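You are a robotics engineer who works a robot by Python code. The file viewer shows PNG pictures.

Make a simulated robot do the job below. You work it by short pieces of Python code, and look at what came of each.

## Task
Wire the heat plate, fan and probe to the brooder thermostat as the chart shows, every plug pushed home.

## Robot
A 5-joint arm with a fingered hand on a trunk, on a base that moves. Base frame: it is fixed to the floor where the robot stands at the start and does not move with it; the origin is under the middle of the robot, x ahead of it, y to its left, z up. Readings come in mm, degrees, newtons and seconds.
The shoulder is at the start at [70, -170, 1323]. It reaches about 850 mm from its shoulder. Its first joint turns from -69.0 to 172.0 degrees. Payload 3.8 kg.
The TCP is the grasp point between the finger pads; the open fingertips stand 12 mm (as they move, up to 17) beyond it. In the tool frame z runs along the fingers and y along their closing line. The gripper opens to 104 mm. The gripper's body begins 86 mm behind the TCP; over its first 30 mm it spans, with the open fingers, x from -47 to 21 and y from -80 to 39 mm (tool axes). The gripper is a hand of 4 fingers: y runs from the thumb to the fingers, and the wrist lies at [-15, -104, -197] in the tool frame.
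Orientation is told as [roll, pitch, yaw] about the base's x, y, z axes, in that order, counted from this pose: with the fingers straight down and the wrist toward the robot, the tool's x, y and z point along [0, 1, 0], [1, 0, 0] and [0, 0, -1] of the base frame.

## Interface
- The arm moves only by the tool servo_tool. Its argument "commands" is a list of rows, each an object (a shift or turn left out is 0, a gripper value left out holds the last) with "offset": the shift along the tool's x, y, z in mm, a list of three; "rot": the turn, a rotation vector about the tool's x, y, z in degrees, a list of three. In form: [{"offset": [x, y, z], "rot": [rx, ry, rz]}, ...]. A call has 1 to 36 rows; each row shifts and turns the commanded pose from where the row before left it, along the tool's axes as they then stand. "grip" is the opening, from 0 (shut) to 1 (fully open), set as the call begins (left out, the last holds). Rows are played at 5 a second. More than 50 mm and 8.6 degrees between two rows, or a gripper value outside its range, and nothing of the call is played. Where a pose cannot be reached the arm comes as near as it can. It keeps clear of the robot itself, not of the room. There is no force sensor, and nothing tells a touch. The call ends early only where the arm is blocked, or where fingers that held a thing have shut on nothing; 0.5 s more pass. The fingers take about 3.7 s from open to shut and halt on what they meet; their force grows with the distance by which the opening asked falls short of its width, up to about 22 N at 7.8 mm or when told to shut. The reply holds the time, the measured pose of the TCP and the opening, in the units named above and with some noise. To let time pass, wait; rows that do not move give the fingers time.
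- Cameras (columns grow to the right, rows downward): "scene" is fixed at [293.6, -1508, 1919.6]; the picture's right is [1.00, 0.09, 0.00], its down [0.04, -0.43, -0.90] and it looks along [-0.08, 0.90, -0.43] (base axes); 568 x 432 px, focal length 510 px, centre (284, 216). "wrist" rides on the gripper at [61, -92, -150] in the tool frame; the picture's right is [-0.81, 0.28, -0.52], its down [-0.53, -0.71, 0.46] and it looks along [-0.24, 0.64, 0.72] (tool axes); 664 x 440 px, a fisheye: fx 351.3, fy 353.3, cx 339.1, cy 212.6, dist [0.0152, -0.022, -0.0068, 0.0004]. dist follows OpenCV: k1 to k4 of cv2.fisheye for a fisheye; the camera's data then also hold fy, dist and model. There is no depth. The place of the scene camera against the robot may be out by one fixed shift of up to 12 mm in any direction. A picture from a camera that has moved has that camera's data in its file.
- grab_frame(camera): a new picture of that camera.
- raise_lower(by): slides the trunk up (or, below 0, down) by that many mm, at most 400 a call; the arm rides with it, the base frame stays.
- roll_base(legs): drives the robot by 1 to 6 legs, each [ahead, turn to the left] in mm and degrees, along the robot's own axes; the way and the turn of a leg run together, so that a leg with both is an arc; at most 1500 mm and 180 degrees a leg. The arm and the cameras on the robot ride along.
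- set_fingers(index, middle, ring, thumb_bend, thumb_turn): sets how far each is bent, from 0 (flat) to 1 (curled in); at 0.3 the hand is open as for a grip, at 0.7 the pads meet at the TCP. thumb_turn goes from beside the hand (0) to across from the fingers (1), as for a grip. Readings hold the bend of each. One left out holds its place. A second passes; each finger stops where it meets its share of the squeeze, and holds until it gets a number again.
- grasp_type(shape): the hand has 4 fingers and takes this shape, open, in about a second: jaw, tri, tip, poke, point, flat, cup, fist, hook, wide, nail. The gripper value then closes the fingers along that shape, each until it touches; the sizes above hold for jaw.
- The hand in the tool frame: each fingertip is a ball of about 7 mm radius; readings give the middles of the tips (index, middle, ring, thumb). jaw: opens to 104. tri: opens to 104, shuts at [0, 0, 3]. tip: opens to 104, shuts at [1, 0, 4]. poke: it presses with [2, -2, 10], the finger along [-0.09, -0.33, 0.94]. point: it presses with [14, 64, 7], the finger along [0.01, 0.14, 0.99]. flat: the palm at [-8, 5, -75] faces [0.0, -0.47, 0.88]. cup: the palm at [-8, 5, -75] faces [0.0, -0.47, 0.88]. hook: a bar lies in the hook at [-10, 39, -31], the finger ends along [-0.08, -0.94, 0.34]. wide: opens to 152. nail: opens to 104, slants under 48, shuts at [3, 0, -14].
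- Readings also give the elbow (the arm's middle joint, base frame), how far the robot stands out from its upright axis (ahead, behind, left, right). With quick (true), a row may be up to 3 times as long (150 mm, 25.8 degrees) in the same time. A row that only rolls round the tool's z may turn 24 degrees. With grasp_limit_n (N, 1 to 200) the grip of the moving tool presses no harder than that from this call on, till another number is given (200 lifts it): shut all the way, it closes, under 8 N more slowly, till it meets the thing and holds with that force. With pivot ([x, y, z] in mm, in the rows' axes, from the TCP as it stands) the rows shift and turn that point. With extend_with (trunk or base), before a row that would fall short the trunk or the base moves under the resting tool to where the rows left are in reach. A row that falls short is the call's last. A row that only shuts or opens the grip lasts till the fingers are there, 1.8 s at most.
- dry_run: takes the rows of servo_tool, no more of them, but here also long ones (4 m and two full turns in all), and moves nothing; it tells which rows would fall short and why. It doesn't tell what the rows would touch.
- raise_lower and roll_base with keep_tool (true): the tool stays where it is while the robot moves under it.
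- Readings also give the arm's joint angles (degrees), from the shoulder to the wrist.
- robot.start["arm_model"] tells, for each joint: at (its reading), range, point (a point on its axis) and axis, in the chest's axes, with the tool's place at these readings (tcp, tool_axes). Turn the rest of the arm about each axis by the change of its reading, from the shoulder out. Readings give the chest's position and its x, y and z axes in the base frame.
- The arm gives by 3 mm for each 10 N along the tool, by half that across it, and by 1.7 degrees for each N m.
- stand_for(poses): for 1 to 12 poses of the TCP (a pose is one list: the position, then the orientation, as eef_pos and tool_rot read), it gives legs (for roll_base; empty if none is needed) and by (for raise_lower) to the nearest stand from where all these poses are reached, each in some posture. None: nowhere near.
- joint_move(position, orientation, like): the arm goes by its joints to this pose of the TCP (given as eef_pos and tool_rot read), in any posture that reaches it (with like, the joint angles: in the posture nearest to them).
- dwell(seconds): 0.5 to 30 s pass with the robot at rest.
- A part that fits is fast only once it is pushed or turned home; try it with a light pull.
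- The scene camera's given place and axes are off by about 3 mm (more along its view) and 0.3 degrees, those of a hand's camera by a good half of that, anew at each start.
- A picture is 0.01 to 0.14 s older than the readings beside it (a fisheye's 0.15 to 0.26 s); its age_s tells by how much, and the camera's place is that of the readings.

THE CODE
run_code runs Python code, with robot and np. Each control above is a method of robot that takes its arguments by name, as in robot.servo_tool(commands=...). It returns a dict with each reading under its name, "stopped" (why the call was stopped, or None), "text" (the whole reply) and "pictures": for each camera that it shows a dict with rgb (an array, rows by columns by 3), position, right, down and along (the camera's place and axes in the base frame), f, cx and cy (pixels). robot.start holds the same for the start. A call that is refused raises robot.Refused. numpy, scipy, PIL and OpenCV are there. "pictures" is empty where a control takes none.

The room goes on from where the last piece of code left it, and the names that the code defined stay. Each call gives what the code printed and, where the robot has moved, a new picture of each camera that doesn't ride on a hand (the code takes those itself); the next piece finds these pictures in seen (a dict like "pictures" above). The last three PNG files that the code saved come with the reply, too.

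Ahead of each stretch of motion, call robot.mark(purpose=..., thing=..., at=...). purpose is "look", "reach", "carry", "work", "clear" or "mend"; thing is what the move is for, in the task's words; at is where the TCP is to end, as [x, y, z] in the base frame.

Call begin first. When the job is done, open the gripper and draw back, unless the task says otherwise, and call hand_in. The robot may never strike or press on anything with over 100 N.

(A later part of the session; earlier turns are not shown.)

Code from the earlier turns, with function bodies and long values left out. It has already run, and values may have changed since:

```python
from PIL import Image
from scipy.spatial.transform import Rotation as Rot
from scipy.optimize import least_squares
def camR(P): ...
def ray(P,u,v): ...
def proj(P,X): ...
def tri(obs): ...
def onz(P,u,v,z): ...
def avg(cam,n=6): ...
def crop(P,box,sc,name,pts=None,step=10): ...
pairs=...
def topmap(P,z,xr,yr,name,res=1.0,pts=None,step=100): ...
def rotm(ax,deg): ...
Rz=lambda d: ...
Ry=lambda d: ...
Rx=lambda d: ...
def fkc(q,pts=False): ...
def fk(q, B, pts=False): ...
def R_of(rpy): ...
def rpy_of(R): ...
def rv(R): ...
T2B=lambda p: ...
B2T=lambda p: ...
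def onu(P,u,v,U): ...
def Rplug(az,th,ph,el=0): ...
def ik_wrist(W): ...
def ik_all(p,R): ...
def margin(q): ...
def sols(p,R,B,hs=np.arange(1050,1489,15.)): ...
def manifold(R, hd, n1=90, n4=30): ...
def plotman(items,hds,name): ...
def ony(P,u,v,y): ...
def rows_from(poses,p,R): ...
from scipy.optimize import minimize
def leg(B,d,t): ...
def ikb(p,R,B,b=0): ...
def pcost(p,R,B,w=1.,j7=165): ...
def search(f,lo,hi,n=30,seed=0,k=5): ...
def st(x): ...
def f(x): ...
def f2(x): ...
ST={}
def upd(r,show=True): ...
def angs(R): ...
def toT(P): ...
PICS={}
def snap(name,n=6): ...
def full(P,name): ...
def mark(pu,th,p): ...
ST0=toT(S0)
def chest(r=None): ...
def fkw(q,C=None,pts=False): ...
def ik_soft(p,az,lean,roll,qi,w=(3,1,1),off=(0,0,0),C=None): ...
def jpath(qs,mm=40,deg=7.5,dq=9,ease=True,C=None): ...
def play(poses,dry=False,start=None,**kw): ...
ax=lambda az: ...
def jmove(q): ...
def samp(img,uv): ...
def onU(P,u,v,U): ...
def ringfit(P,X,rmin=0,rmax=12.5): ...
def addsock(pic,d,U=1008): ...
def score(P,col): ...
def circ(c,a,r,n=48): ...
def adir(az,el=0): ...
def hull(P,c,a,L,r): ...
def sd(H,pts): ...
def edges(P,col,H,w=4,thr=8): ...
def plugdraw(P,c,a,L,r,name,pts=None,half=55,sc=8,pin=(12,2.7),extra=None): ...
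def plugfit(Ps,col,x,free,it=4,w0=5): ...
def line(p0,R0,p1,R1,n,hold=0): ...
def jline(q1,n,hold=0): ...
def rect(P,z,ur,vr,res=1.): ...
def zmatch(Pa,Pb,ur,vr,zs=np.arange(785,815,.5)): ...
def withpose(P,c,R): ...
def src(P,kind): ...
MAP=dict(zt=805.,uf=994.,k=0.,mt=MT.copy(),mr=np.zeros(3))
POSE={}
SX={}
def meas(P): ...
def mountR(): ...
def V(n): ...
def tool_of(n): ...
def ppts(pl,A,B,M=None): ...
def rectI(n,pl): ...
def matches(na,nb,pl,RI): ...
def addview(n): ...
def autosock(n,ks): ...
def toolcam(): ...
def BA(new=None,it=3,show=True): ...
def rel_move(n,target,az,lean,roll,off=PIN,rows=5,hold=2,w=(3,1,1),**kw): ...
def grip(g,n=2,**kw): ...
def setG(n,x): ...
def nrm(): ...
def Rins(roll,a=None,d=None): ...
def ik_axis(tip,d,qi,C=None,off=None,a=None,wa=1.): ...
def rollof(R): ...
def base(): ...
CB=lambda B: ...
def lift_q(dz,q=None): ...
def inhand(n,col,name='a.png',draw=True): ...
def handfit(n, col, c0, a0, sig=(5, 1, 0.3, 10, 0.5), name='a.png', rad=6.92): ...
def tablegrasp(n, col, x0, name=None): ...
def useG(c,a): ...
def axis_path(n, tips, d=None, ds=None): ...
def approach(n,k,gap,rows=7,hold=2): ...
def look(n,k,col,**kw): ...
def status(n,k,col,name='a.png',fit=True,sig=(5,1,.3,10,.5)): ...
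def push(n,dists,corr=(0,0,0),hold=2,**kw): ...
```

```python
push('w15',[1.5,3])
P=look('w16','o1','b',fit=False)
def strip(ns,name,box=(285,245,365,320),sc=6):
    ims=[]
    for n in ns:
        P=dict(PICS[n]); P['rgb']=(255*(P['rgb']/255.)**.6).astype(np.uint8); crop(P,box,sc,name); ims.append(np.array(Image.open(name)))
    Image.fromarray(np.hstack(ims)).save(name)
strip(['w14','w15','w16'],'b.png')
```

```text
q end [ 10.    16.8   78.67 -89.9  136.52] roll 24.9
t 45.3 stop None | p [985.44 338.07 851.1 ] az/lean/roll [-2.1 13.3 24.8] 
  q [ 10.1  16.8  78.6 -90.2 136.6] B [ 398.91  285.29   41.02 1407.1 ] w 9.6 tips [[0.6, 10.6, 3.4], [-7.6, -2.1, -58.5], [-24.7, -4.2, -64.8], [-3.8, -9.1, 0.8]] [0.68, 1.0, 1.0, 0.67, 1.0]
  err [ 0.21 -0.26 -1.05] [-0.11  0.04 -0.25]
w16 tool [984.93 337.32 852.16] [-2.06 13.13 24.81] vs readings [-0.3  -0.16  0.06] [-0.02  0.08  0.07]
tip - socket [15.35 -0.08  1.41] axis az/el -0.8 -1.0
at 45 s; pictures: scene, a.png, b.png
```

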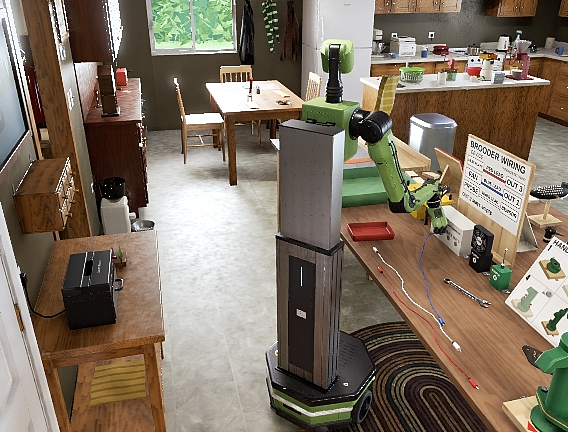

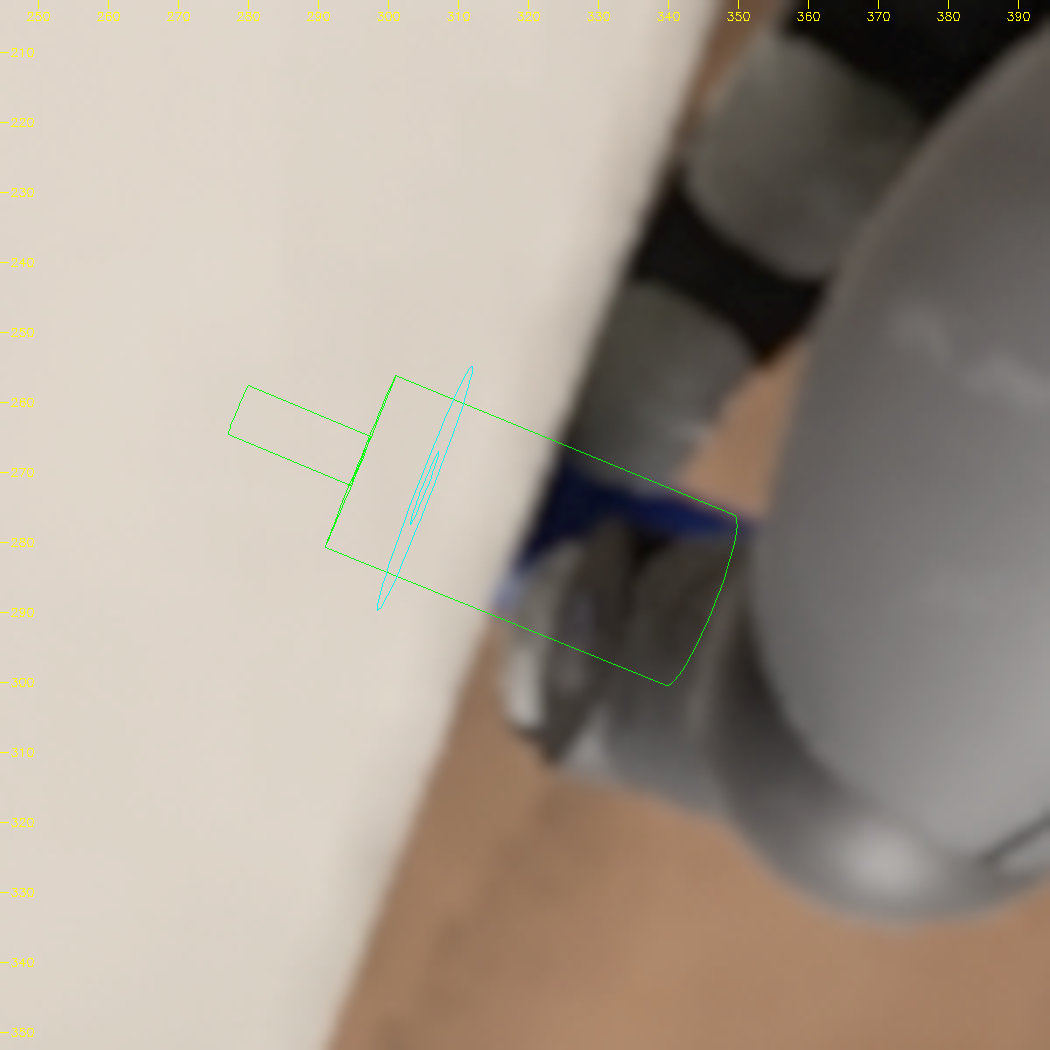

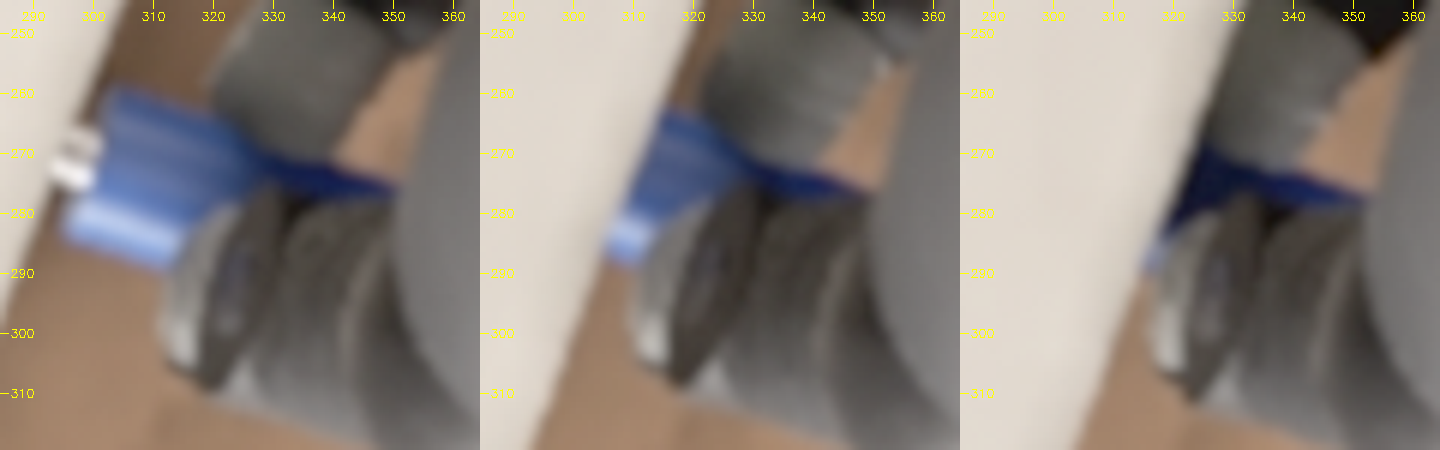

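```python
push('w16',[-3,-6,-8.5,-10.5])
P=look('w17','o1','b'); strip(['w11','w16','w17'],'b.png')
```

```text
q end [  8.37  16.45  81.12 -90.87 137.21] roll 25.1
t 46.6 stop None | p [982.37 337.46 852.5 ] az/lean/roll [-2.1 13.3 25.1] 
  q [  9.2  16.7  80.2 -90.6 137.1] B [ 402.13  284.48   41.02 1405.5 ] w 9.6 tips [[2.0, 10.2, 3.6], [-7.6, -2.1, -58.5], [-24.7, -4.2, -64.8], [-0.8, -8.8, 2.1]] [0.68, 1.0, 1.0, 0.67, 1.0]
  err [ 8.08 -0.12 -0.05] [-0.01 -0.13 -0.05]
w17 tool [981.94 337.76 852.08] [-2.18 13.25 25.12] vs readings [-0.21  0.13  0.12] [ 0.    0.04 -0.04]
w17 shift/yaw/pitch [ 0.05 -0.3   0.02  4.95  0.01 -0.01] res 0.21 tip [26.49 -0.91 11.76] yaw -0.3 lean 14.5
tip - socket [12.36  0.17  1.35] axis az/el -1.4 -1.1
at 47 s; pictures: scene, a.png, b.png
```

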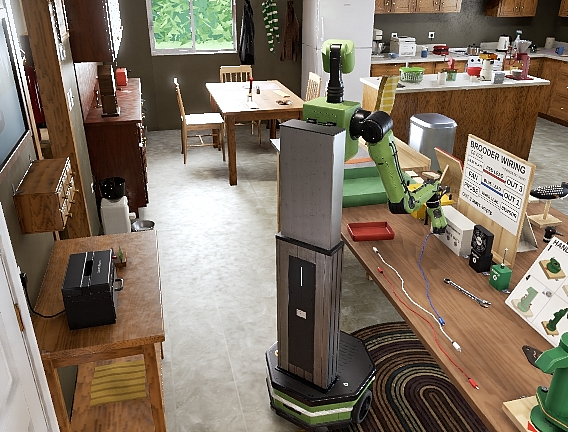

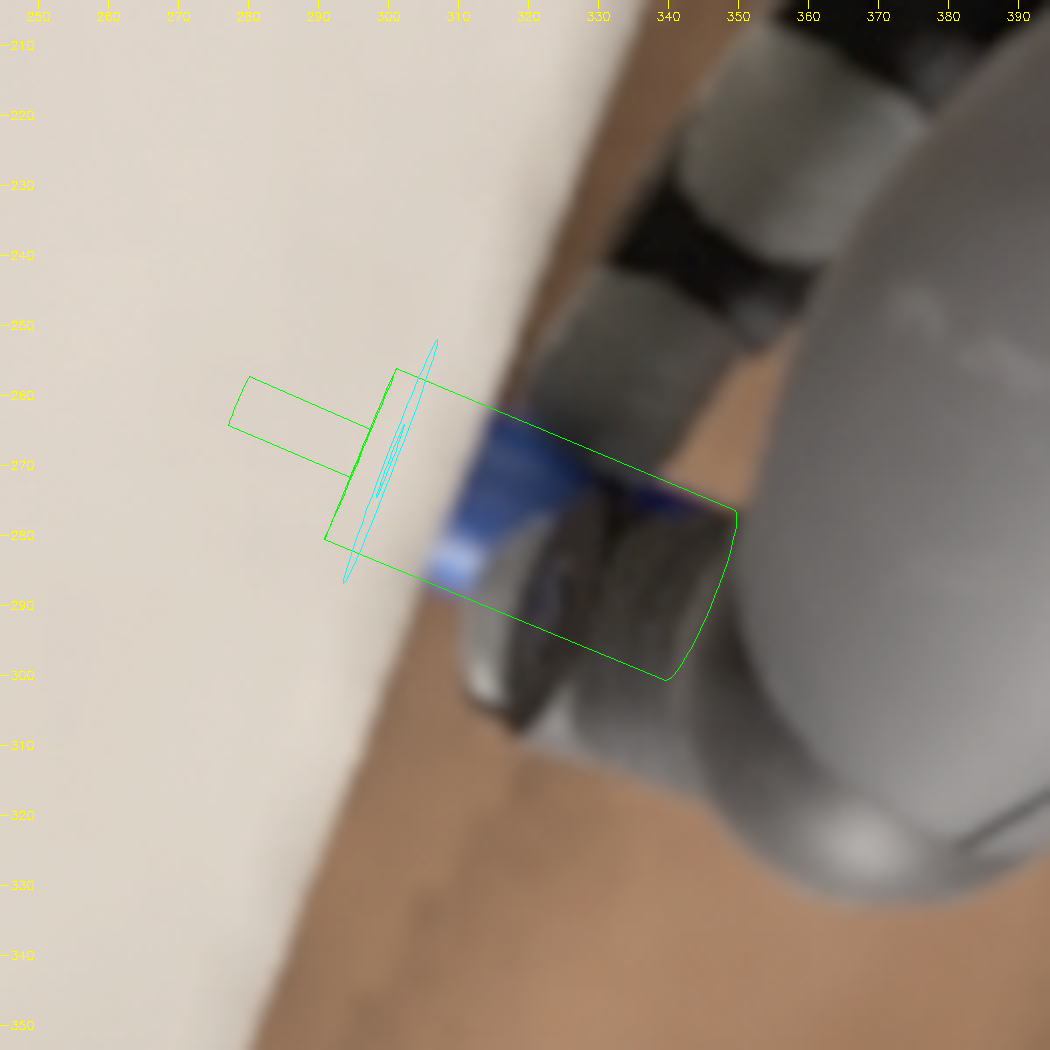

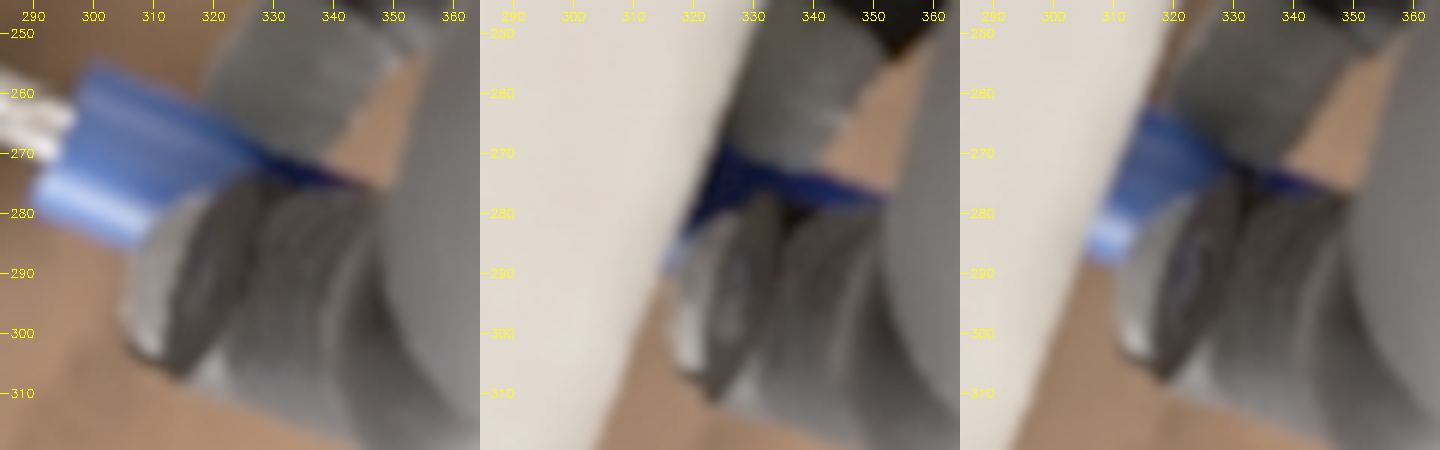

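```python
push('w17',[-2,-4],corr=(0,0,-.5))
P=look('w18','o1','b'); strip(['w11','w17','w18'],'b.png')
```

```text
q end [  8.54  16.55  81.05 -90.73 137.34] roll 25.2
t 47.9 stop None | p [980.47 337.8  853.7 ] az/lean/roll [-2.  13.6 25.5] 
  q [  8.4  16.7  81.4 -90.6 137.4] B [ 402.35  284.51   41.01 1405.6 ] w 11.0 tips [[2.5, 6.1, 1.4], [-8.4, -2.7, -56.5], [-24.3, -4.4, -63.6], [2.3, -4.2, 0.4]] [0.71, 0.99, 1.0, 0.67, 1.0]
  err [2.03 0.58 2.85] [ 0.27 -0.28  0.03]
w18 tool [979.08 337.37 853.75] [-2.03 13.47 25.31] vs readings [-0.47  0.17  0.9 ] [-0.12  0.15  0.  ]
w18 shift/yaw/pitch [-1.75  0.56 -0.03 -7.99 -0.01  0.06] res 0.80 tip [24.2  -5.6  11.12] yaw -13.2 lean 14.6
tip - socket [7.24 4.15 5.23] axis az/el 10.4 4.7
at 48 s; pictures: scene, a.png, b.png
```

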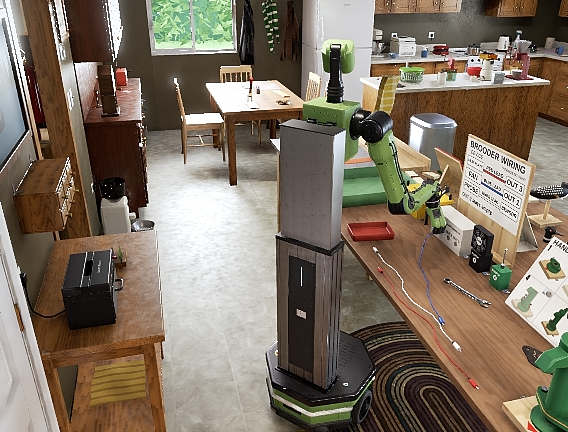

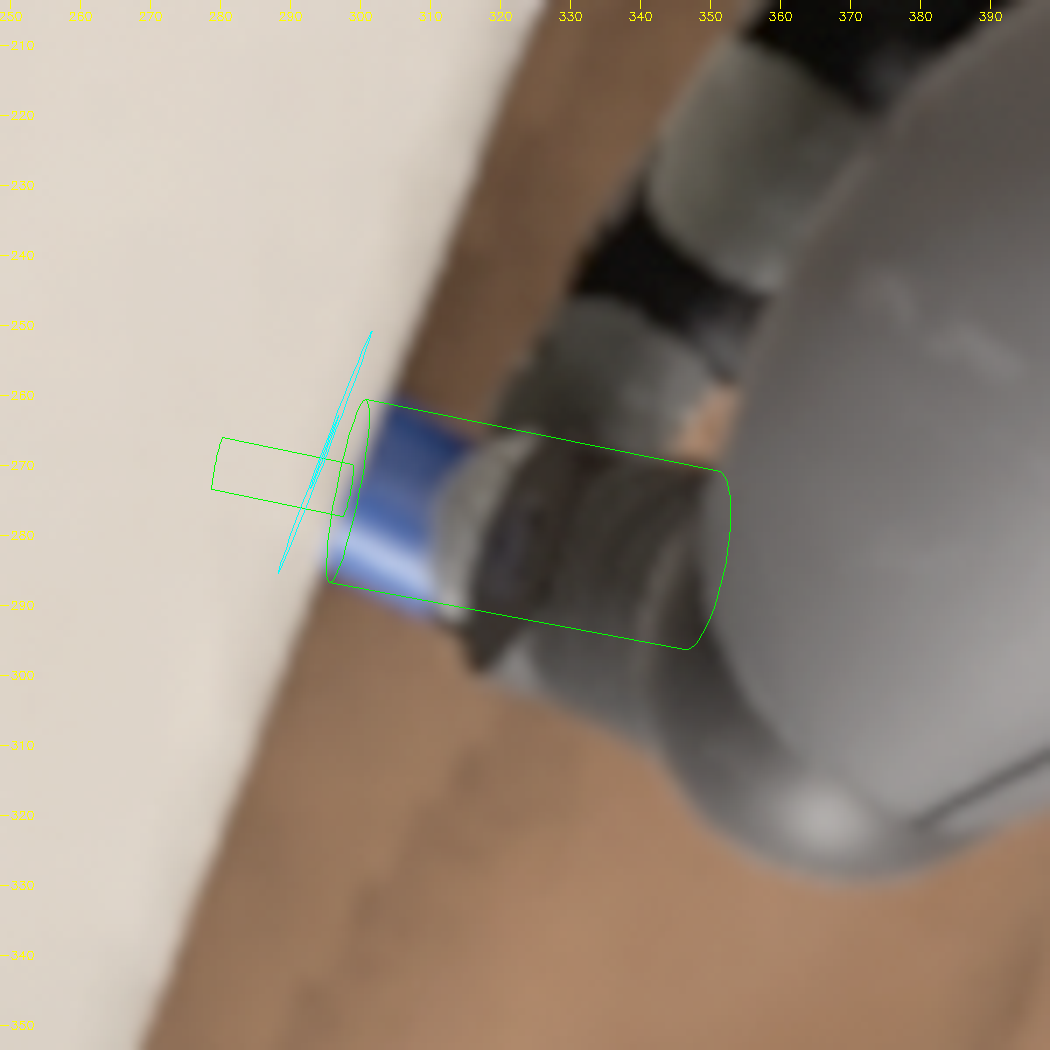

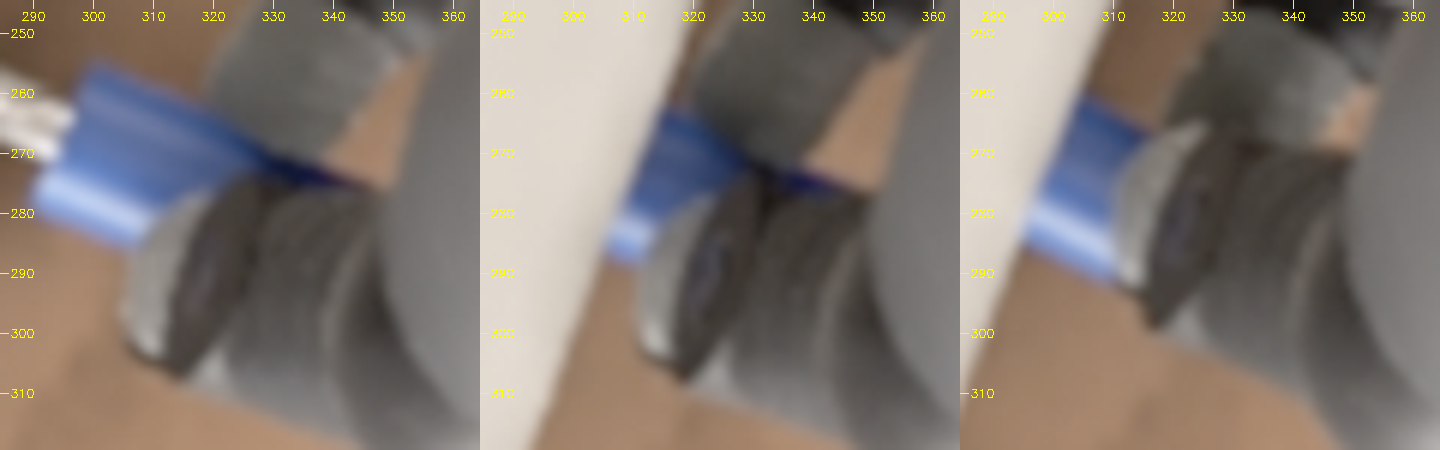

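```python
def release(th,back=(-45,0,45),g=0.26):
    mark('clear',th,ST['p']+back); s0=fkw(ST['q']); up=-s0[1][:,2]
    q1=lift_q(up*10); q2=lift_q(up*22+[-3,0,0]); q3=lift_q(back)
    return play([s0,s0,s0,fkw(q1),fkw(q2),fkw((q2+q3)/2),fkw(q3),fkw(q3),fkw(q3)],start=s0,grip=g)
release('blue lead plug',back=(-45,-25,45))
def seated(n,k,col,name='a.png'):
    x0=np.r_[SX[k]-14*nrm(),0.4,0,28,6.95]; x,E,e=plugfit([V(n)],col,x0,[0,1,3],w0=3); print(k,'offset from flush',x[:4]-x0[:4],e)
    P=dict(V(n)); P['rgb']=(255*(P['rgb']/255.)**.8).astype(np.uint8); return plugdraw(P,x0[:3],nrm(),28,7,name,E[0],pin=(.1,10),half=45,sc=10)
P=snap('w19'); addview('w19'); BA(['w19'],it=3,show=False); seated('w19','o1','b'); full(P,'b.png')
```

```text
t 50.7 stop None | p [934.66 314.29 895.4 ] az/lean/roll [-1.9 14.8 23.9] 
  q [  -0.4   18.2  100.5 -101.6  140.3] B [ 402.45  286.6    41.03 1406.8 ] w 28.7 tips [[-0.4, 21.0, 4.6], [-9.5, -3.5, -46.8], [-24.0, -6.7, -54.8], [0.0, -21.5, 3.2]] [0.59, 0.93, 0.95, 0.58, 1.0]
  err [-0.11  2.63 -1.85] [0.24 0.08 0.26]
o1 offset from flush [-1.22  0.96  0.   -2.06] 0.3409064573518874
at 51 s; pictures: scene, a.png, b.png
```

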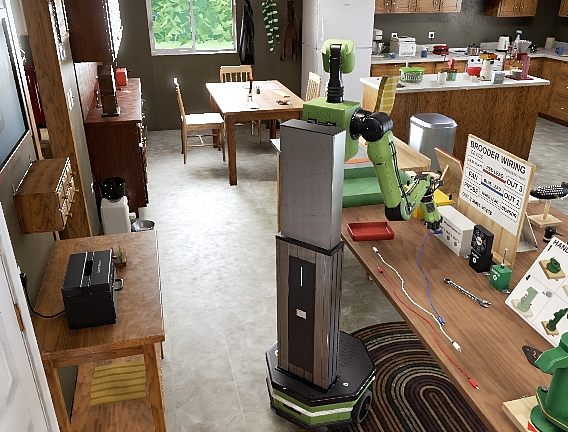

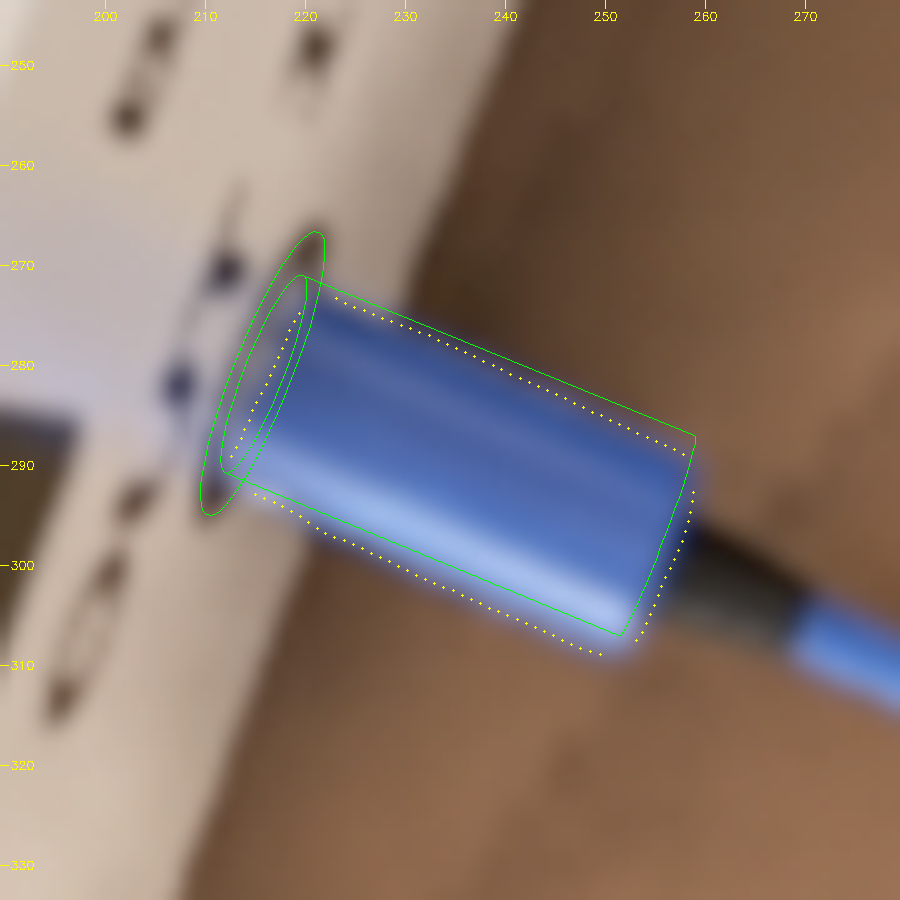

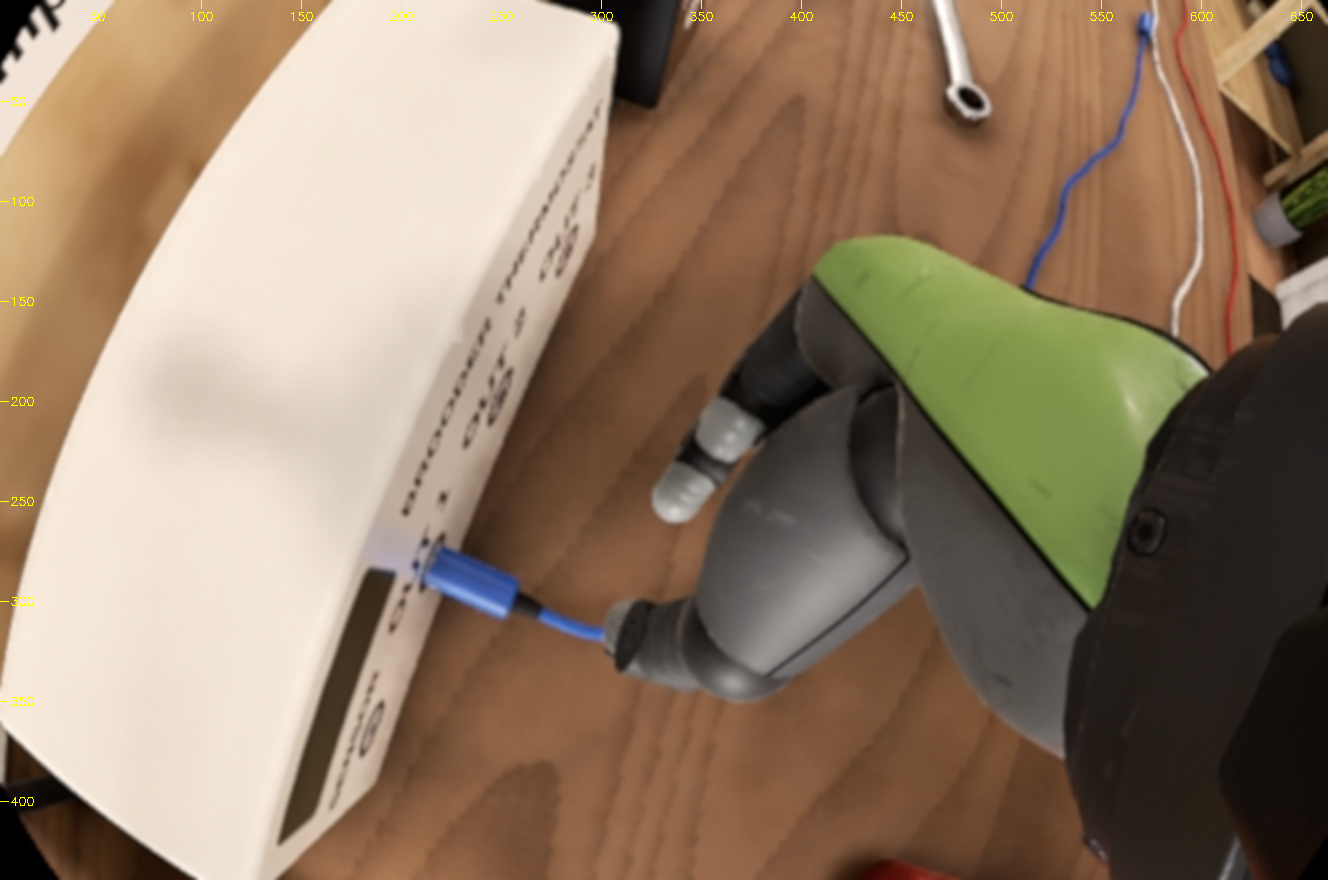

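```python
# refine the scene camera against the map
so={'sens':(434.3,226),'o1':(440.8,231.5),'o2':(447.7,237.3),'o3':(455,243.4),'hp':(412.3,207.3),'probe':(494.4,277.2),'fan':(474,259.6)}
zc=MAP['zt']+7
pts3=[SX[k] for k in so]+[onz(V('w2'),198.5,378,zc),onz(V('w2'),74,286,zc)]+[onz(V('w0'),*pairs[k][1],zc) for k in('w_c','b_c','r_c')]
pts2=list(so.values())+[(405.5,266),(375,249)]+[pairs[k][0] for k in('w_c','b_c','r_c')]
def scam(x,P=ST0): return withpose(P,ST0['position']+x[:3],Rot.from_rotvec(x[3:],degrees=True).as_matrix()@camR(ST0))
r=least_squares(lambda x:np.r_[(proj(scam(x),pts3)-pts2).ravel()/.4,x[:3]/8,x[3:]/.3],np.zeros(6)); SCX=r.x; print(r.x,r.fun[:-6].std()*.4)
def scene(): return scam(SCX,avg('scene',8))
S1=scene()
topmap(S1,zc-3,(550,1020),(-560,450),'a.png',.8,step=50)
topmap(V('w19'),zc-3,(600,780),(-330,-100),'b.png',.25,step=20); crop(S1,(425,305,470,355),18,'c.png',step=5)
print(onz(V('w19'),573,12,zc))
```

```text
[ 1.44  3.65 -2.14 -0.14 -0.37  0.35] 0.21267410291771296
[ 682.54 -222.99  808.26]
at 51 s; pictures: a.png, b.png, c.png
```

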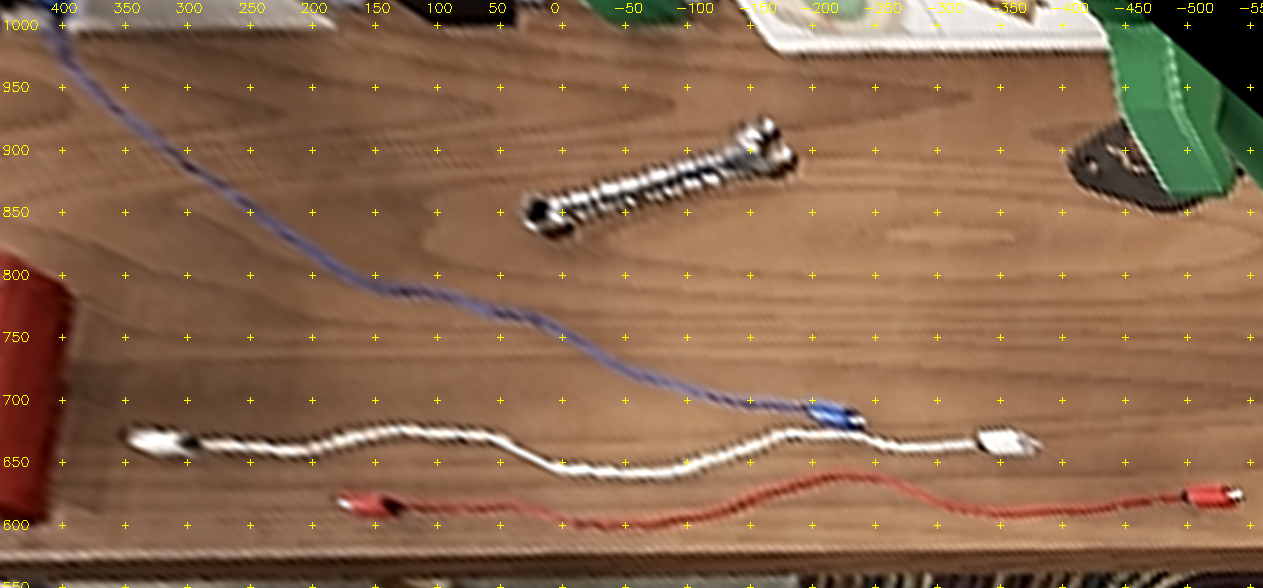

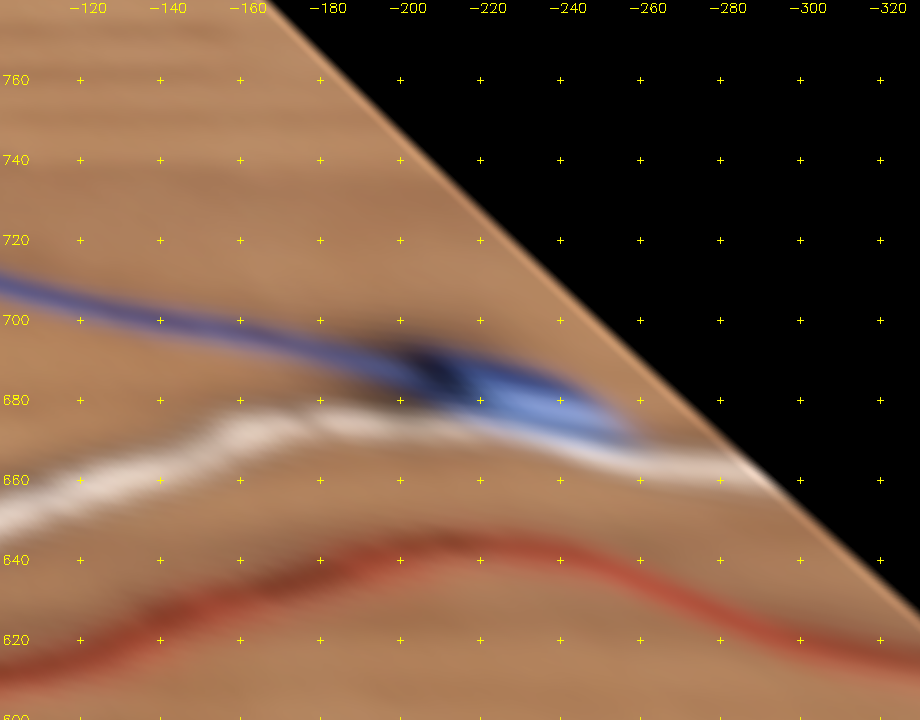

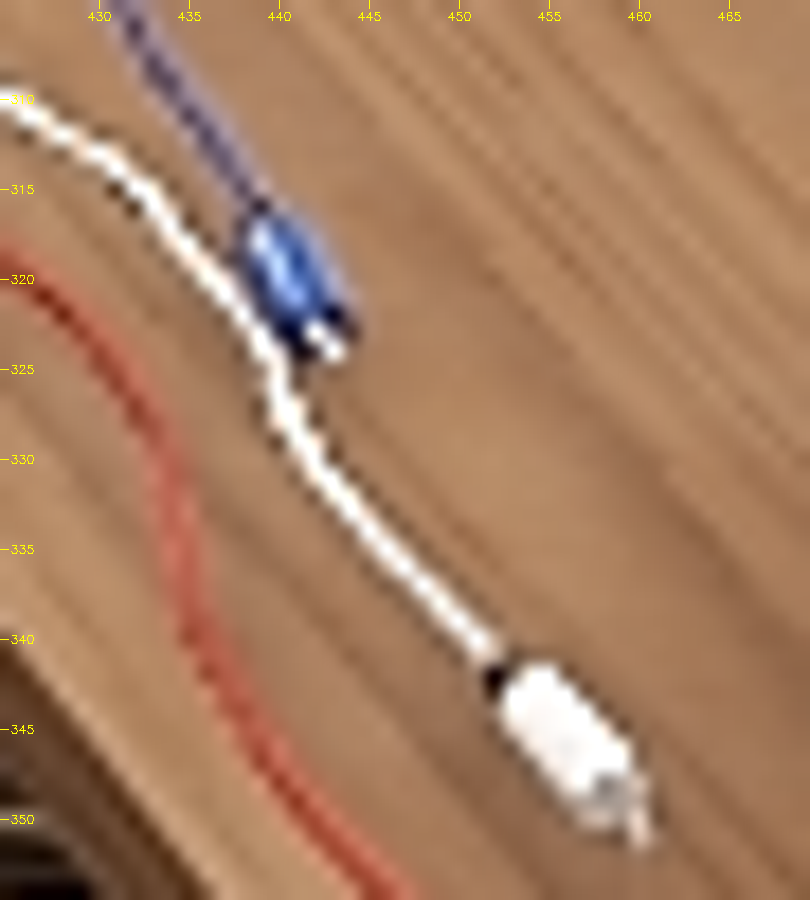

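```python
for n in ('w10','w11','w12','w13','w14','w15','w16','w17','w18'): 
    PICS[n]['pose']=POSE.pop(n)
for n in ('w2','w3c','w4','w5'):
    x,E,e=plugfit([V(n)],'w',[663,317,MAP['zt']+7.3,90,0,28,7.3],[0,1,3,6],w0=3); print(n,x)
B0=base(); print(B0,ST['q'])
wp=np.array([663,312,811.])
def st(x):
    A=leg(B0,x[0],x[1]); Bq=leg(A,x[2],x[3]); C=leg(Bq,x[4],x[5]); return A,Bq,C
def f(x):
    A,Bq,C=st(x)
    c=pcost(wp,Rplug(90,23,1),A,3)+pcost(wp+[0,0,50],Rplug(90,23,1),A,.1)
    c+=pcost([980,399,849],Rplug(0,23,12),Bq,.03)+pcost([890,399,849],Rplug(0,23,14),Bq,.01)+pcost([684,-216,811],Rplug(-104,22,1),C,1)*.1
    return c+(abs(x[1])+abs(x[3])+abs(x[5]))*.03+(abs(x[0])+abs(x[2])+abs(x[4]))*.005
for c,x in search(f,[-400,-70,-300,-60,-400,-90],[400,70,500,60,400,0],n=16):
    A,Bq,C=st(x); print(round(c,1),x,'\n  ',A,ikb(wp,Rplug(90,23,1),A),'\n  ',Bq,ikb([980,399,849],Rplug(0,23,12),Bq),'\n  ',C,ikb([684,-216,811],Rplug(-104,22,1),C))
```

```text
w2 [663.38 313.86 808.56  89.83   0.    28.     7.41]
w3c [663.18 317.94 808.56  90.1    0.    28.     7.28]
w4 [663.13 319.62 808.56  90.17   0.    28.     7.21]
w5 [663.17 313.63 808.56  89.7    0.    28.     7.13]
[ 415.79  297.69   41.03 1406.8 ] [  -0.4   18.2  100.5 -101.6  140.3]
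10.4 [  43.3   -12.64 -179.     42.16  -21.59  -67.84] 
   [ 451.32  322.3    28.38 1406.8 ] (array([-50.48,  -5.64, 107.27, -14.99,  30.59]), np.float64(-0.06301974729476785)) 
   [ 337.59  189.31   70.55 1406.8 ] (array([ 18.12,  29.26,  54.01, -87.69, 157.52]), np.float64(-2.1784023863938176)) 
   [ 321.26  177.17    2.7  1406.8 ] (array([  23.87,   18.92,   41.11, -105.06, -170.24]), np.float64(1.4923782319215155))
10.4 [  43.33  -12.64 -179.02   42.16  -21.59  -67.84] 
   [ 451.34  322.31   28.39 1406.8 ] (array([-50.48,  -5.64, 107.27, -14.98,  30.59]), np.float64(-0.06406334866559497)) 
   [ 337.6   189.3    70.55 1406.8 ] (array([ 18.12,  29.26,  54.01, -87.69, 157.51]), np.float64(-2.1814373471802377)) 
   [ 321.26  177.16    2.7  1406.8 ] (array([  23.87,   18.92,   41.11, -105.06, -170.24]), np.float64(1.4946186792600094))
10.4 [  43.34  -12.64 -179.02   42.16  -21.59  -67.84] 
   [ 451.34  322.32   28.39 1406.8 ] (array([-50.48,  -5.64, 107.27, -14.98,  30.59]), np.float64(-0.06381549918498944)) 
   [ 337.6   189.3    70.55 1406.8 ] (array([ 18.12,  29.26,  54.01, -87.69, 157.52]), np.float64(-2.178745817612604)) 
   [ 321.27  177.16    2.7  1406.8 ] (array([  23.86,   18.92,   41.12, -105.06, -170.24]), np.float64(1.495468281786748))
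10.4 [  43.32  -12.64 -178.98   42.16  -21.58  -67.84] 
   [ 451.33  322.31   28.38 1406.8 ] (array([-50.48,  -5.64, 107.27, -14.98,  30.59]), np.float64(-0.06364203058952707)) 
   [ 337.61  189.33   70.54 1406.8 ] (array([ 18.12,  29.25,  54.02, -87.69, 157.52]), np.float64(-2.1807820487532106)) 
   [ 321.29  177.19    2.7  1406.8 ] (array([  23.86,   18.92,   41.11, -105.06, -170.24]), np.float64(1.4938273338147516))
13.8 [ -1.59 -13.72  45.98  33.51  64.29 -74.75] 
   [ 414.48  296.8    27.31 1406.8 ] (array([-44.03,  -6.98, 107.08, -21.27,  28.46]), np.float64(-0.07897714615060461)) 
   [ 447.05  328.32   60.81 1406.8 ] (array([ -8.27,  24.97,  92.74, -98.73, 161.71]), np.float64(-4.206393178900231)) 
   [ 501.94  352.11  -13.94 1406.8 ] (array([ 16.31,  26.75,  46.34, -97.25, 172.22]), np.float64(-0.9720315261413462))
at 51 s; pictures: none, as the robot has not moved
```

```python
def pcost(p,R,B,w=1.,j7=165):
    q,e=ikb(p,R,B)
    if q is None: return 1e4+np.linalg.norm(np.array(p)-[B[0],B[1],B[3]])
    r=lambda x:max(0,x)**2
    return w*e*e+.05*r(50-q[2])+.1*r(q[2]-125)+.3*r(abs(q[3])-107)+1*r((q[4]+90)%360-90-j7)+.1*r(-40-q[0])+.2*r(6-q[1])+.02*r(q[1]-55)+.02*r(B[0]-500)+.1*r(B[3]-1470)
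def f(x):
    A,Bq,C=st(x)
    c=pcost(wp,Rplug(90,23,1),A,3)+pcost(wp+[0,0,50],Rplug(90,23,1),A,.03)
    c+=pcost([980,399,849],Rplug(0,23,10),Bq,.03)+pcost([890,399,849],Rplug(0,23,12),Bq,.01)+pcost([684,-216,811],Rplug(-104,22,1),C,1)*.3
    return c+(abs(x[1])+abs(x[3])+abs(x[5]))*.03+(abs(x[0])+abs(x[2])+abs(x[4]))*.005
for c,x in search(f,[-400,-70,-300,-60,-400,-90],[400,70,500,60,400,0],n=16,k=8)[::2]:
    A,Bq,C=st(x); print(round(c,1),x,'\n  ',A,ikb(wp,Rplug(90,23,1),A),'\n  ',Bq,ikb([980,399,849],Rplug(0,23,10),Bq),'\n  ',C,ikb([684,-216,811],Rplug(-104,22,1),C))
```

```text
101.9 [-10.58 -12.46 114.4   31.14  30.43 -73.74] 
   [ 407.12  291.67   28.56 1406.8 ] (array([-43.18,  -6.75, 107.  , -21.94,  29.63]), np.float64(-0.9948330898900969)) 
   [ 488.21  370.35   59.71 1406.8 ] (array([ -16.35,   23.46,  100.68, -100.72,  163.67]), np.float64(-6.815761543828444)) 
   [ 514.36  381.37  -14.03 1406.8 ] (array([ 19.29,  29.07,  38.76, -92.23, 169.47]), np.float64(-0.6983241515818088))
101.9 [-10.6  -12.47 114.42  31.14  30.42 -73.74] 
   [ 407.1   291.66   28.56 1406.8 ] (array([-43.18,  -6.75, 106.99, -21.95,  29.63]), np.float64(-0.9941981699796263)) 
   [ 488.22  370.36   59.71 1406.8 ] (array([ -16.35,   23.46,  100.68, -100.72,  163.67]), np.float64(-6.816871222829358)) 
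   [ 514.36  381.37  -14.03 1406.8 ] (array([ 19.29,  29.07,  38.75, -92.23, 169.47]), np.float64(-0.6974018256285468))
101.9 [-10.6  -12.47 114.4   31.15  30.46 -73.74] 
   [ 407.1   291.66   28.56 1406.8 ] (array([-43.18,  -6.75, 106.99, -21.95,  29.63]), np.float64(-0.9945543751169481)) 
   [ 488.2   370.34   59.71 1406.8 ] (array([ -16.35,   23.46,  100.68, -100.72,  163.67]), np.float64(-6.815374340607051)) 
   [ 514.37  381.36  -14.03 1406.8 ] (array([ 19.29,  29.07,  38.76, -92.23, 169.47]), np.float64(-0.6971472188026292))
101.9 [-10.59 -12.47 114.4   31.14  30.45 -73.74] 
   [ 407.11  291.66   28.56 1406.8 ] (array([-43.18,  -6.75, 106.99, -21.95,  29.63]), np.float64(-0.9938097178486592)) 
   [ 488.21  370.35   59.71 1406.8 ] (array([ -16.35,   23.46,  100.68, -100.72,  163.67]), np.float64(-6.817649451437648)) 
   [ 514.38  381.37  -14.03 1406.8 ] (array([ 19.29,  29.07,  38.76, -92.23, 169.47]), np.float64(-0.6975148031709254))
at 51 s; pictures: none, as the robot has not moved
```

```python
wrap=lambda a:(a+180)%360-180
def arc_to(B,pt):
    d=np.array(pt[:2])-B[:2]; c=np.hypot(*d); a=wrap(np.degrees(np.arctan2(d[1],d[0]))-B[2])
    if abs(a)>90: a=wrap(a+180); c=-c
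    return c/np.sinc(np.radians(a)/np.pi),2*a
def route(A,Bq):
    d=Bq[:2]-A[:2]; c=np.hypot(*d); br=np.degrees(np.arctan2(d[1],d[0])); best=None
    for sgn,b in ((1,br),(-1,br+180)):
        a0,a1=wrap(A[2]-b),wrap(Bq[2]-b); ph=(a0-a1)/4; ch=sgn*c/2/np.cos(np.radians(ph)); t1=2*(ph-a0); t2=2*(a1+ph)
        sn=lambda t:max(np.sinc(np.radians(t/2)/np.pi),.05)
        for L in ([[ch/sn(t1),t1],[ch/sn(t2),t2]],[[0,-a0],[sgn*c,0],[0,a1]],[[0,-a0-a1],[sgn*c/sn(2*a1),2*a1]],[[sgn*c/sn(2*a0),-2*a0],[0,a1+a0]]):
            k=sum(np.hypot(l[0]*.006,l[1]*.03)+.15 for l in L)
            if best is None or k<best[0]: best=(k,L)
    return best
def plan(B0,tasks,n=14,k=3,hfree=True):
    def st(x): return [np.array([*s[:3],s[3] if hfree else B0[3]]) for s in x.reshape(-1,4)]
    def tc(t,S): return t['w']*sum(pcost(p,R,S,w) for p,R,w in t['poses'])
    def f(x):
        c=0; prev=B0
        for t,S in zip(tasks,st(x)): dh=abs(S[3]-prev[3]); c+=tc(t,S)+route(prev,S)[0]+dh*.006+.4*np.tanh(dh/10); prev=S
        return c
    rg=np.random.default_rng(1); out=[]
    for _ in range(n):
        x=[]
        for t in tasks:
            X=np.c_[rg.uniform(0,520,400),t['poses'][0][0][1]+rg.uniform(-400,650,400),rg.uniform(-30,80,400),np.full(400,B0[3])]; pv=x[-1] if x else B0
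            x.append(min(X,key=lambda S:tc(t,S)+route(pv,S)[0]*3))
        x=np.ravel(x); sc=np.tile([60,60,10,40.],len(tasks))
        for _2 in range(2):
            r=minimize(lambda y:f(x+y*sc),0*x,method='Nelder-Mead',options=dict(maxfev=1500,adaptive=True,initial_simplex=np.r_[[0*x],np.eye(len(x))])); x=x+r.x*sc
        out.append((r.fun,st(x)))
    out.sort(key=lambda a:a[0])
    for c,Ss in out[:k]:
        print('cost %.1f'%c); prev=B0
        for t,S in zip(tasks,Ss): q,e=ikb(*t['poses'][0][:2],S); print('  ',S.round(),q.round(),'e %.1f'%e,np.round(route(prev,S)[1]).tolist()); prev=S
    return out
def Tg(p,az,lean=23,w=1): p=np.array([p[0],p[1],811.]); return dict(w=w,poses=[(p,Rplug(az,lean,1),1.),(p+[0,0,50],Rplug(az,lean,1),.01)])
def Ti(k,roll=12,lean=23,wr=.01,w=1): return dict(w=w,poses=[(SX[k]+[-15,0,2],Rplug(0,lean,roll),wr),(SX[k]+[-110,0,10],Rplug(0,lean,roll+2),wr/3)])
out=plan(B0,[Tg((663,313),90),Ti('sens'),Tg((684,-216),-104,22)],n=20,k=5)
```

```text
cost 13.7
   [ 246.  264.   32. 1407.] [-21.   6.  98. -35.  44.] e -0.1 [[0.0, -30.0], [-174.0, 0.0], [0.0, 21.0]]
   [ 354.  368.   53. 1359.] [  4.  31.  85. -97. 149.] e -0.7 [[76.0, 13.0], [76.0, 8.0]]
   [ 502.  415.  -14. 1359.] [ 22.  33.  42. -98. 165.] e 0.0 [[83.0, -37.0], [82.0, -31.0]]
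cost 13.7
   [ 260.  273.   32. 1407.] [-24.   6. 100. -35.  44.] e -0.1 [[0.0, -32.0], [-158.0, 0.0], [0.0, 23.0]]
   [ 345.  359.   56. 1407.] [  4.  30.  73. -88. 151.] e -0.8 [[61.0, 14.0], [61.0, 11.0]]
   [ 502.  415.  -14. 1359.] [ 22.  33.  42. -98. 165.] e 0.1 [[89.0, -38.0], [88.0, -33.0]]
cost 13.7
   [ 260.  273.   32. 1407.] [-24.   6. 100. -34.  44.] e -0.0 [[0.0, -32.0], [-158.0, 0.0], [0.0, 23.0]]
   [ 346.  359.   56. 1407.] [  4.  30.  73. -88. 151.] e -0.8 [[61.0, 14.0], [61.0, 11.0]]
   [ 502.  415.  -14. 1359.] [ 22.  33.  42. -98. 165.] e 0.1 [[88.0, -38.0], [88.0, -33.0]]
cost 13.7
   [ 259.  273.   32. 1407.] [-24.   6. 100. -35.  44.] e -0.1 [[0.0, -32.0], [-158.0, 0.0], [0.0, 23.0]]
   [ 346.  359.   56. 1407.] [  4.  30.  73. -88. 151.] e -0.8 [[62.0, 14.0], [61.0, 11.0]]
   [ 502.  415.  -14. 1359.] [ 22.  33.  42. -98. 165.] e 0.1 [[89.0, -38.0], [88.0, -33.0]]
cost 13.7
   [ 261.  274.   32. 1407.] [-24.   6. 100. -34.  44.] e -0.1 [[0.0, -32.0], [-157.0, 0.0], [0.0, 23.0]]
   [ 343.  357.   57. 1407.] [  5.  30.  73. -88. 151.] e -0.7 [[59.0, 14.0], [59.0, 11.0]]
   [ 502.  415.  -14. 1359.] [ 22.  33.  42. -98. 165.] e 0.1 [[90.0, -37.0], [90.0, -34.0]]
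at 51 s; pictures: none, as the robot has not moved
```

```python
Gd=dict(a=np.array([np.cos(np.radians(23)),0,np.sin(np.radians(23))])); Gd['tip']=np.array([1.5,0,2.5])+28.5*Gd['a']
for d in (-150,-200,-250):
    for t in (-40,-32,-25,-18,-10):
        A=leg(B0,d,t); q=ik_soft(wp,90,23,1,[-15,5,95,-35,35],C=CB(A),w=(3,.5,2)); best=None
        for d2 in range(50,320,20):
            for t2 in range(0,70,3):
                Bq=leg(A,d2,t2); c=sum(pcost(p,R,Bq,w) for p,R,w in Ti('sens')['poses'])+d2*.003+t2*.01
                if best is None or c<best[0]: best=(c,d2,t2,Bq.round(),ikb(*Ti('sens')['poses'][0][:2],Bq))
        print(d,t,A.round(),q.round(),angs(fkw(q,CB(A))[1]).round(1),'|',round(best[0],1),best[1:4],best[4][0].round(),round(best[4][1],1))
```

```text
-150 -40 [ 279.  245.    1. 1407.] [-11. -22.  88. -49.   0.] [90.1 22.   9.3] | 0.8 (50, 63, array([ 319.,  271.,   64., 1407.])) [ 14.  31.  59. -86. 153.] -1.2
-150 -32 [ 282.  235.    9. 1407.] [-16. -19.  92. -37.   5.] [90. 21.  1.] | 0.7 (50, 57, array([ 320.,  264.,   66., 1407.])) [ 13.  32.  59. -86. 155.] 0.9
-150 -25 [ 285.  227.   16. 1407.] [-18. -15.  94. -36.  14.] [90.  22.7  1. ] | 0.7 (50, 51, array([ 321.,  259.,   67., 1407.])) [ 12.  33.  59. -86. 155.] 1.6
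-150 -18 [ 289.  218.   23. 1407.] [-20. -10.  96. -34.  24.] [90. 25.  1.] | 0.6 (50, 42, array([ 324.,  252.,   65., 1407.])) [ 15.  30.  58. -86. 154.] -2.1
-150 -10 [ 295.  210.   31. 1407.] [-24.  -5.  98. -30.  37.] [90.2 28.8  1.2] | 0.5 (50, 36, array([ 327.,  247.,   67., 1407.])) [ 14.  31.  59. -87. 155.] 0.1
-200 -40 [ 233.  227.    1. 1407.] [ -4. -22.  80. -43.   2.] [90.  22.8  5.3] | 0.9 (90, 63, array([ 305.,  273.,   64., 1407.])) [ 16.  31.  54. -83. 152.] -1.1
-200 -32 [ 237.  214.    9. 1407.] [ -8. -18.  84. -37.   8.] [90.  22.9  1. ] | 0.9 (90, 57, array([ 305.,  267.,   66., 1407.])) [ 15.  33.  55. -83. 153.] 0.9
-200 -25 [ 241.  203.   16. 1407.] [-10. -14.  87. -36.  17.] [90.  24.4  1. ] | 0.8 (110, 48, array([ 323.,  272.,   64., 1407.])) [ 13.  31.  60. -86. 153.] -1.0
-200 -18 [ 247.  192.   23. 1407.] [-12. -10.  90. -35.  26.] [90.1 26.4  1. ] | 0.7 (90, 42, array([ 310.,  253.,   65., 1407.])) [ 18.  30.  53. -84. 152.] -2.2
-200 -10 [ 254.  180.   31. 1407.] [-16.  -5.  92. -31.  38.] [90.2 29.7  1.2] | 0.6 (90, 36, array([ 312.,  247.,   67., 1407.])) [ 16.  32.  54. -84. 154.] -0.1
-250 -40 [ 187.  210.    1. 1407.] [  3. -22.  70. -36.   3.] [90.  23.4  1. ] | 1.0 (130, 63, array([ 291.,  276.,   64., 1407.])) [ 19.  32.  50. -81. 150.] -1.2
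-250 -32 [ 192.  193.    9. 1407.] [  1. -18.  74. -36.  11.] [90.  24.5  1. ] | 1.0 (130, 57, array([ 291.,  269.,   66., 1407.])) [ 17.  33.  50. -81. 152.] 0.7
-250 -25 [ 198.  179.   16. 1407.] [ -2. -14.  78. -35.  19.] [90.1 25.8  1. ] | 0.9 (150, 48, array([ 309.,  273.,   64., 1407.])) [ 15.  31.  56. -84. 152.] -1.0
-250 -18 [ 205.  166.   23. 1407.] [ -4. -10.  82. -34.  28.] [90.1 27.6  1.1] | 0.9 (150, 42, array([ 310.,  268.,   65., 1407.])) [ 15.  32.  56. -84. 153.] -0.3
-250 -10 [ 214.  151.   31. 1407.] [ -8.  -4.  85. -32.  39.] [90.2 30.4  1.2] | 0.8 (130, 36, array([ 298.,  247.,   67., 1407.])) [ 19.  32.  49. -81. 152.] -0.6
at 51 s; pictures: none, as the robot has not moved
```

```python
def two_legs(A,Bq,frac=.5):
    L=route(A,Bq)[1]; D=sum(l[0] for l in L); d=Bq[:2]-A[:2]; b=np.degrees(np.arctan2(*(d*np.sign(D))[::-1])); t1=wrap(b-A[2])*1.5
    r=least_squares(lambda x:(leg(leg(A,x[0]*frac,x[1]),x[0]*(1-frac),x[2])-Bq)[:3],[D,t1,Bq[2]-A[2]-t1]); x=r.x
    return [[float(round(x[0]*frac,1)),float(round(x[1],1))],[float(round(x[0]*(1-frac),1)),float(round(x[2],1))]]
def sweep(q,B,legs):
    out=[]
    for l in legs:
        for t in np.linspace(0,1,4)[1:]: out.append(fk(q,leg(B,l[0]*t,l[1]*t))[0].round().tolist())
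        B=leg(B,*l)
    print('hand sweep',out,'end',B.round(1))
def drive(legs):
    upd(robot.roll_base(legs=[[float(a),float(b)] for a,b in legs]),False); print(ST['r']['stopped'],'base',base(),'tilt',B2T(ST['r']['chest axes'][2])[:2]*57.3)
A=np.array([268,272,31.,B0[3]]); L=two_legs(B0,A,.35); print(L)
Ac=A+[-14,-11,0,0]
qa=ik_soft(wp+[0,0,95],90,23,1,[-15,5,95,-35,35],C=CB(Ac),w=(3,.5,2)); print(qa,angs(fkw(qa,CB(Ac))[1])); sweep(qa,B0,L)
L3=[[0,-31],[-150,0],[0,21]]; sweep(qa,B0,L3)
Q,ps=jpath([ST['q'],qa],deg=8,dq=10); print([p.round().tolist() for p,R in ps[::2]]); play(ps,dry=True,start=fkw(ST['q']))
```

```text
[[-54.2, -55.8], [-100.7, 45.8]]
[-24.12   5.62 119.72 -54.16  43.06] [89.99 22.58  0.98]
hand sweep [[813.0, 278.0, 906.0], [770.0, 143.0, 906.0], [687.0, 28.0, 906.0], [710.0, 126.0, 906.0], [707.0, 227.0, 906.0], [677.0, 323.0, 906.0]] end [ 268.   272.    31.  1406.8]
hand sweep [[825.0, 347.0, 906.0], [827.0, 272.0, 906.0], [816.0, 199.0, 906.0], [767.0, 190.0, 906.0], [717.0, 182.0, 906.0], [668.0, 173.0, 906.0], [677.0, 222.0, 906.0], [680.0, 273.0, 906.0], [677.0, 323.0, 906.0]] end [ 268.1  271.6   31.  1406.8]
[[930.0, 321.0, 894.0], [911.0, 342.0, 887.0], [891.0, 361.0, 884.0], [870.0, 378.0, 884.0], [849.0, 391.0, 887.0], [829.0, 402.0, 893.0], [812.0, 409.0, 902.0], [802.0, 412.0, 911.0]]
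15 every row is in reach
fingertips at the last pose, as now bent (base frame): [[637.0, 666.0, 907.0], [629.0, 629.0, 951.0], [635.0, 612.0, 952.0], [600.0, 644.0, 908.0]]
at 51 s; pictures: scene
```

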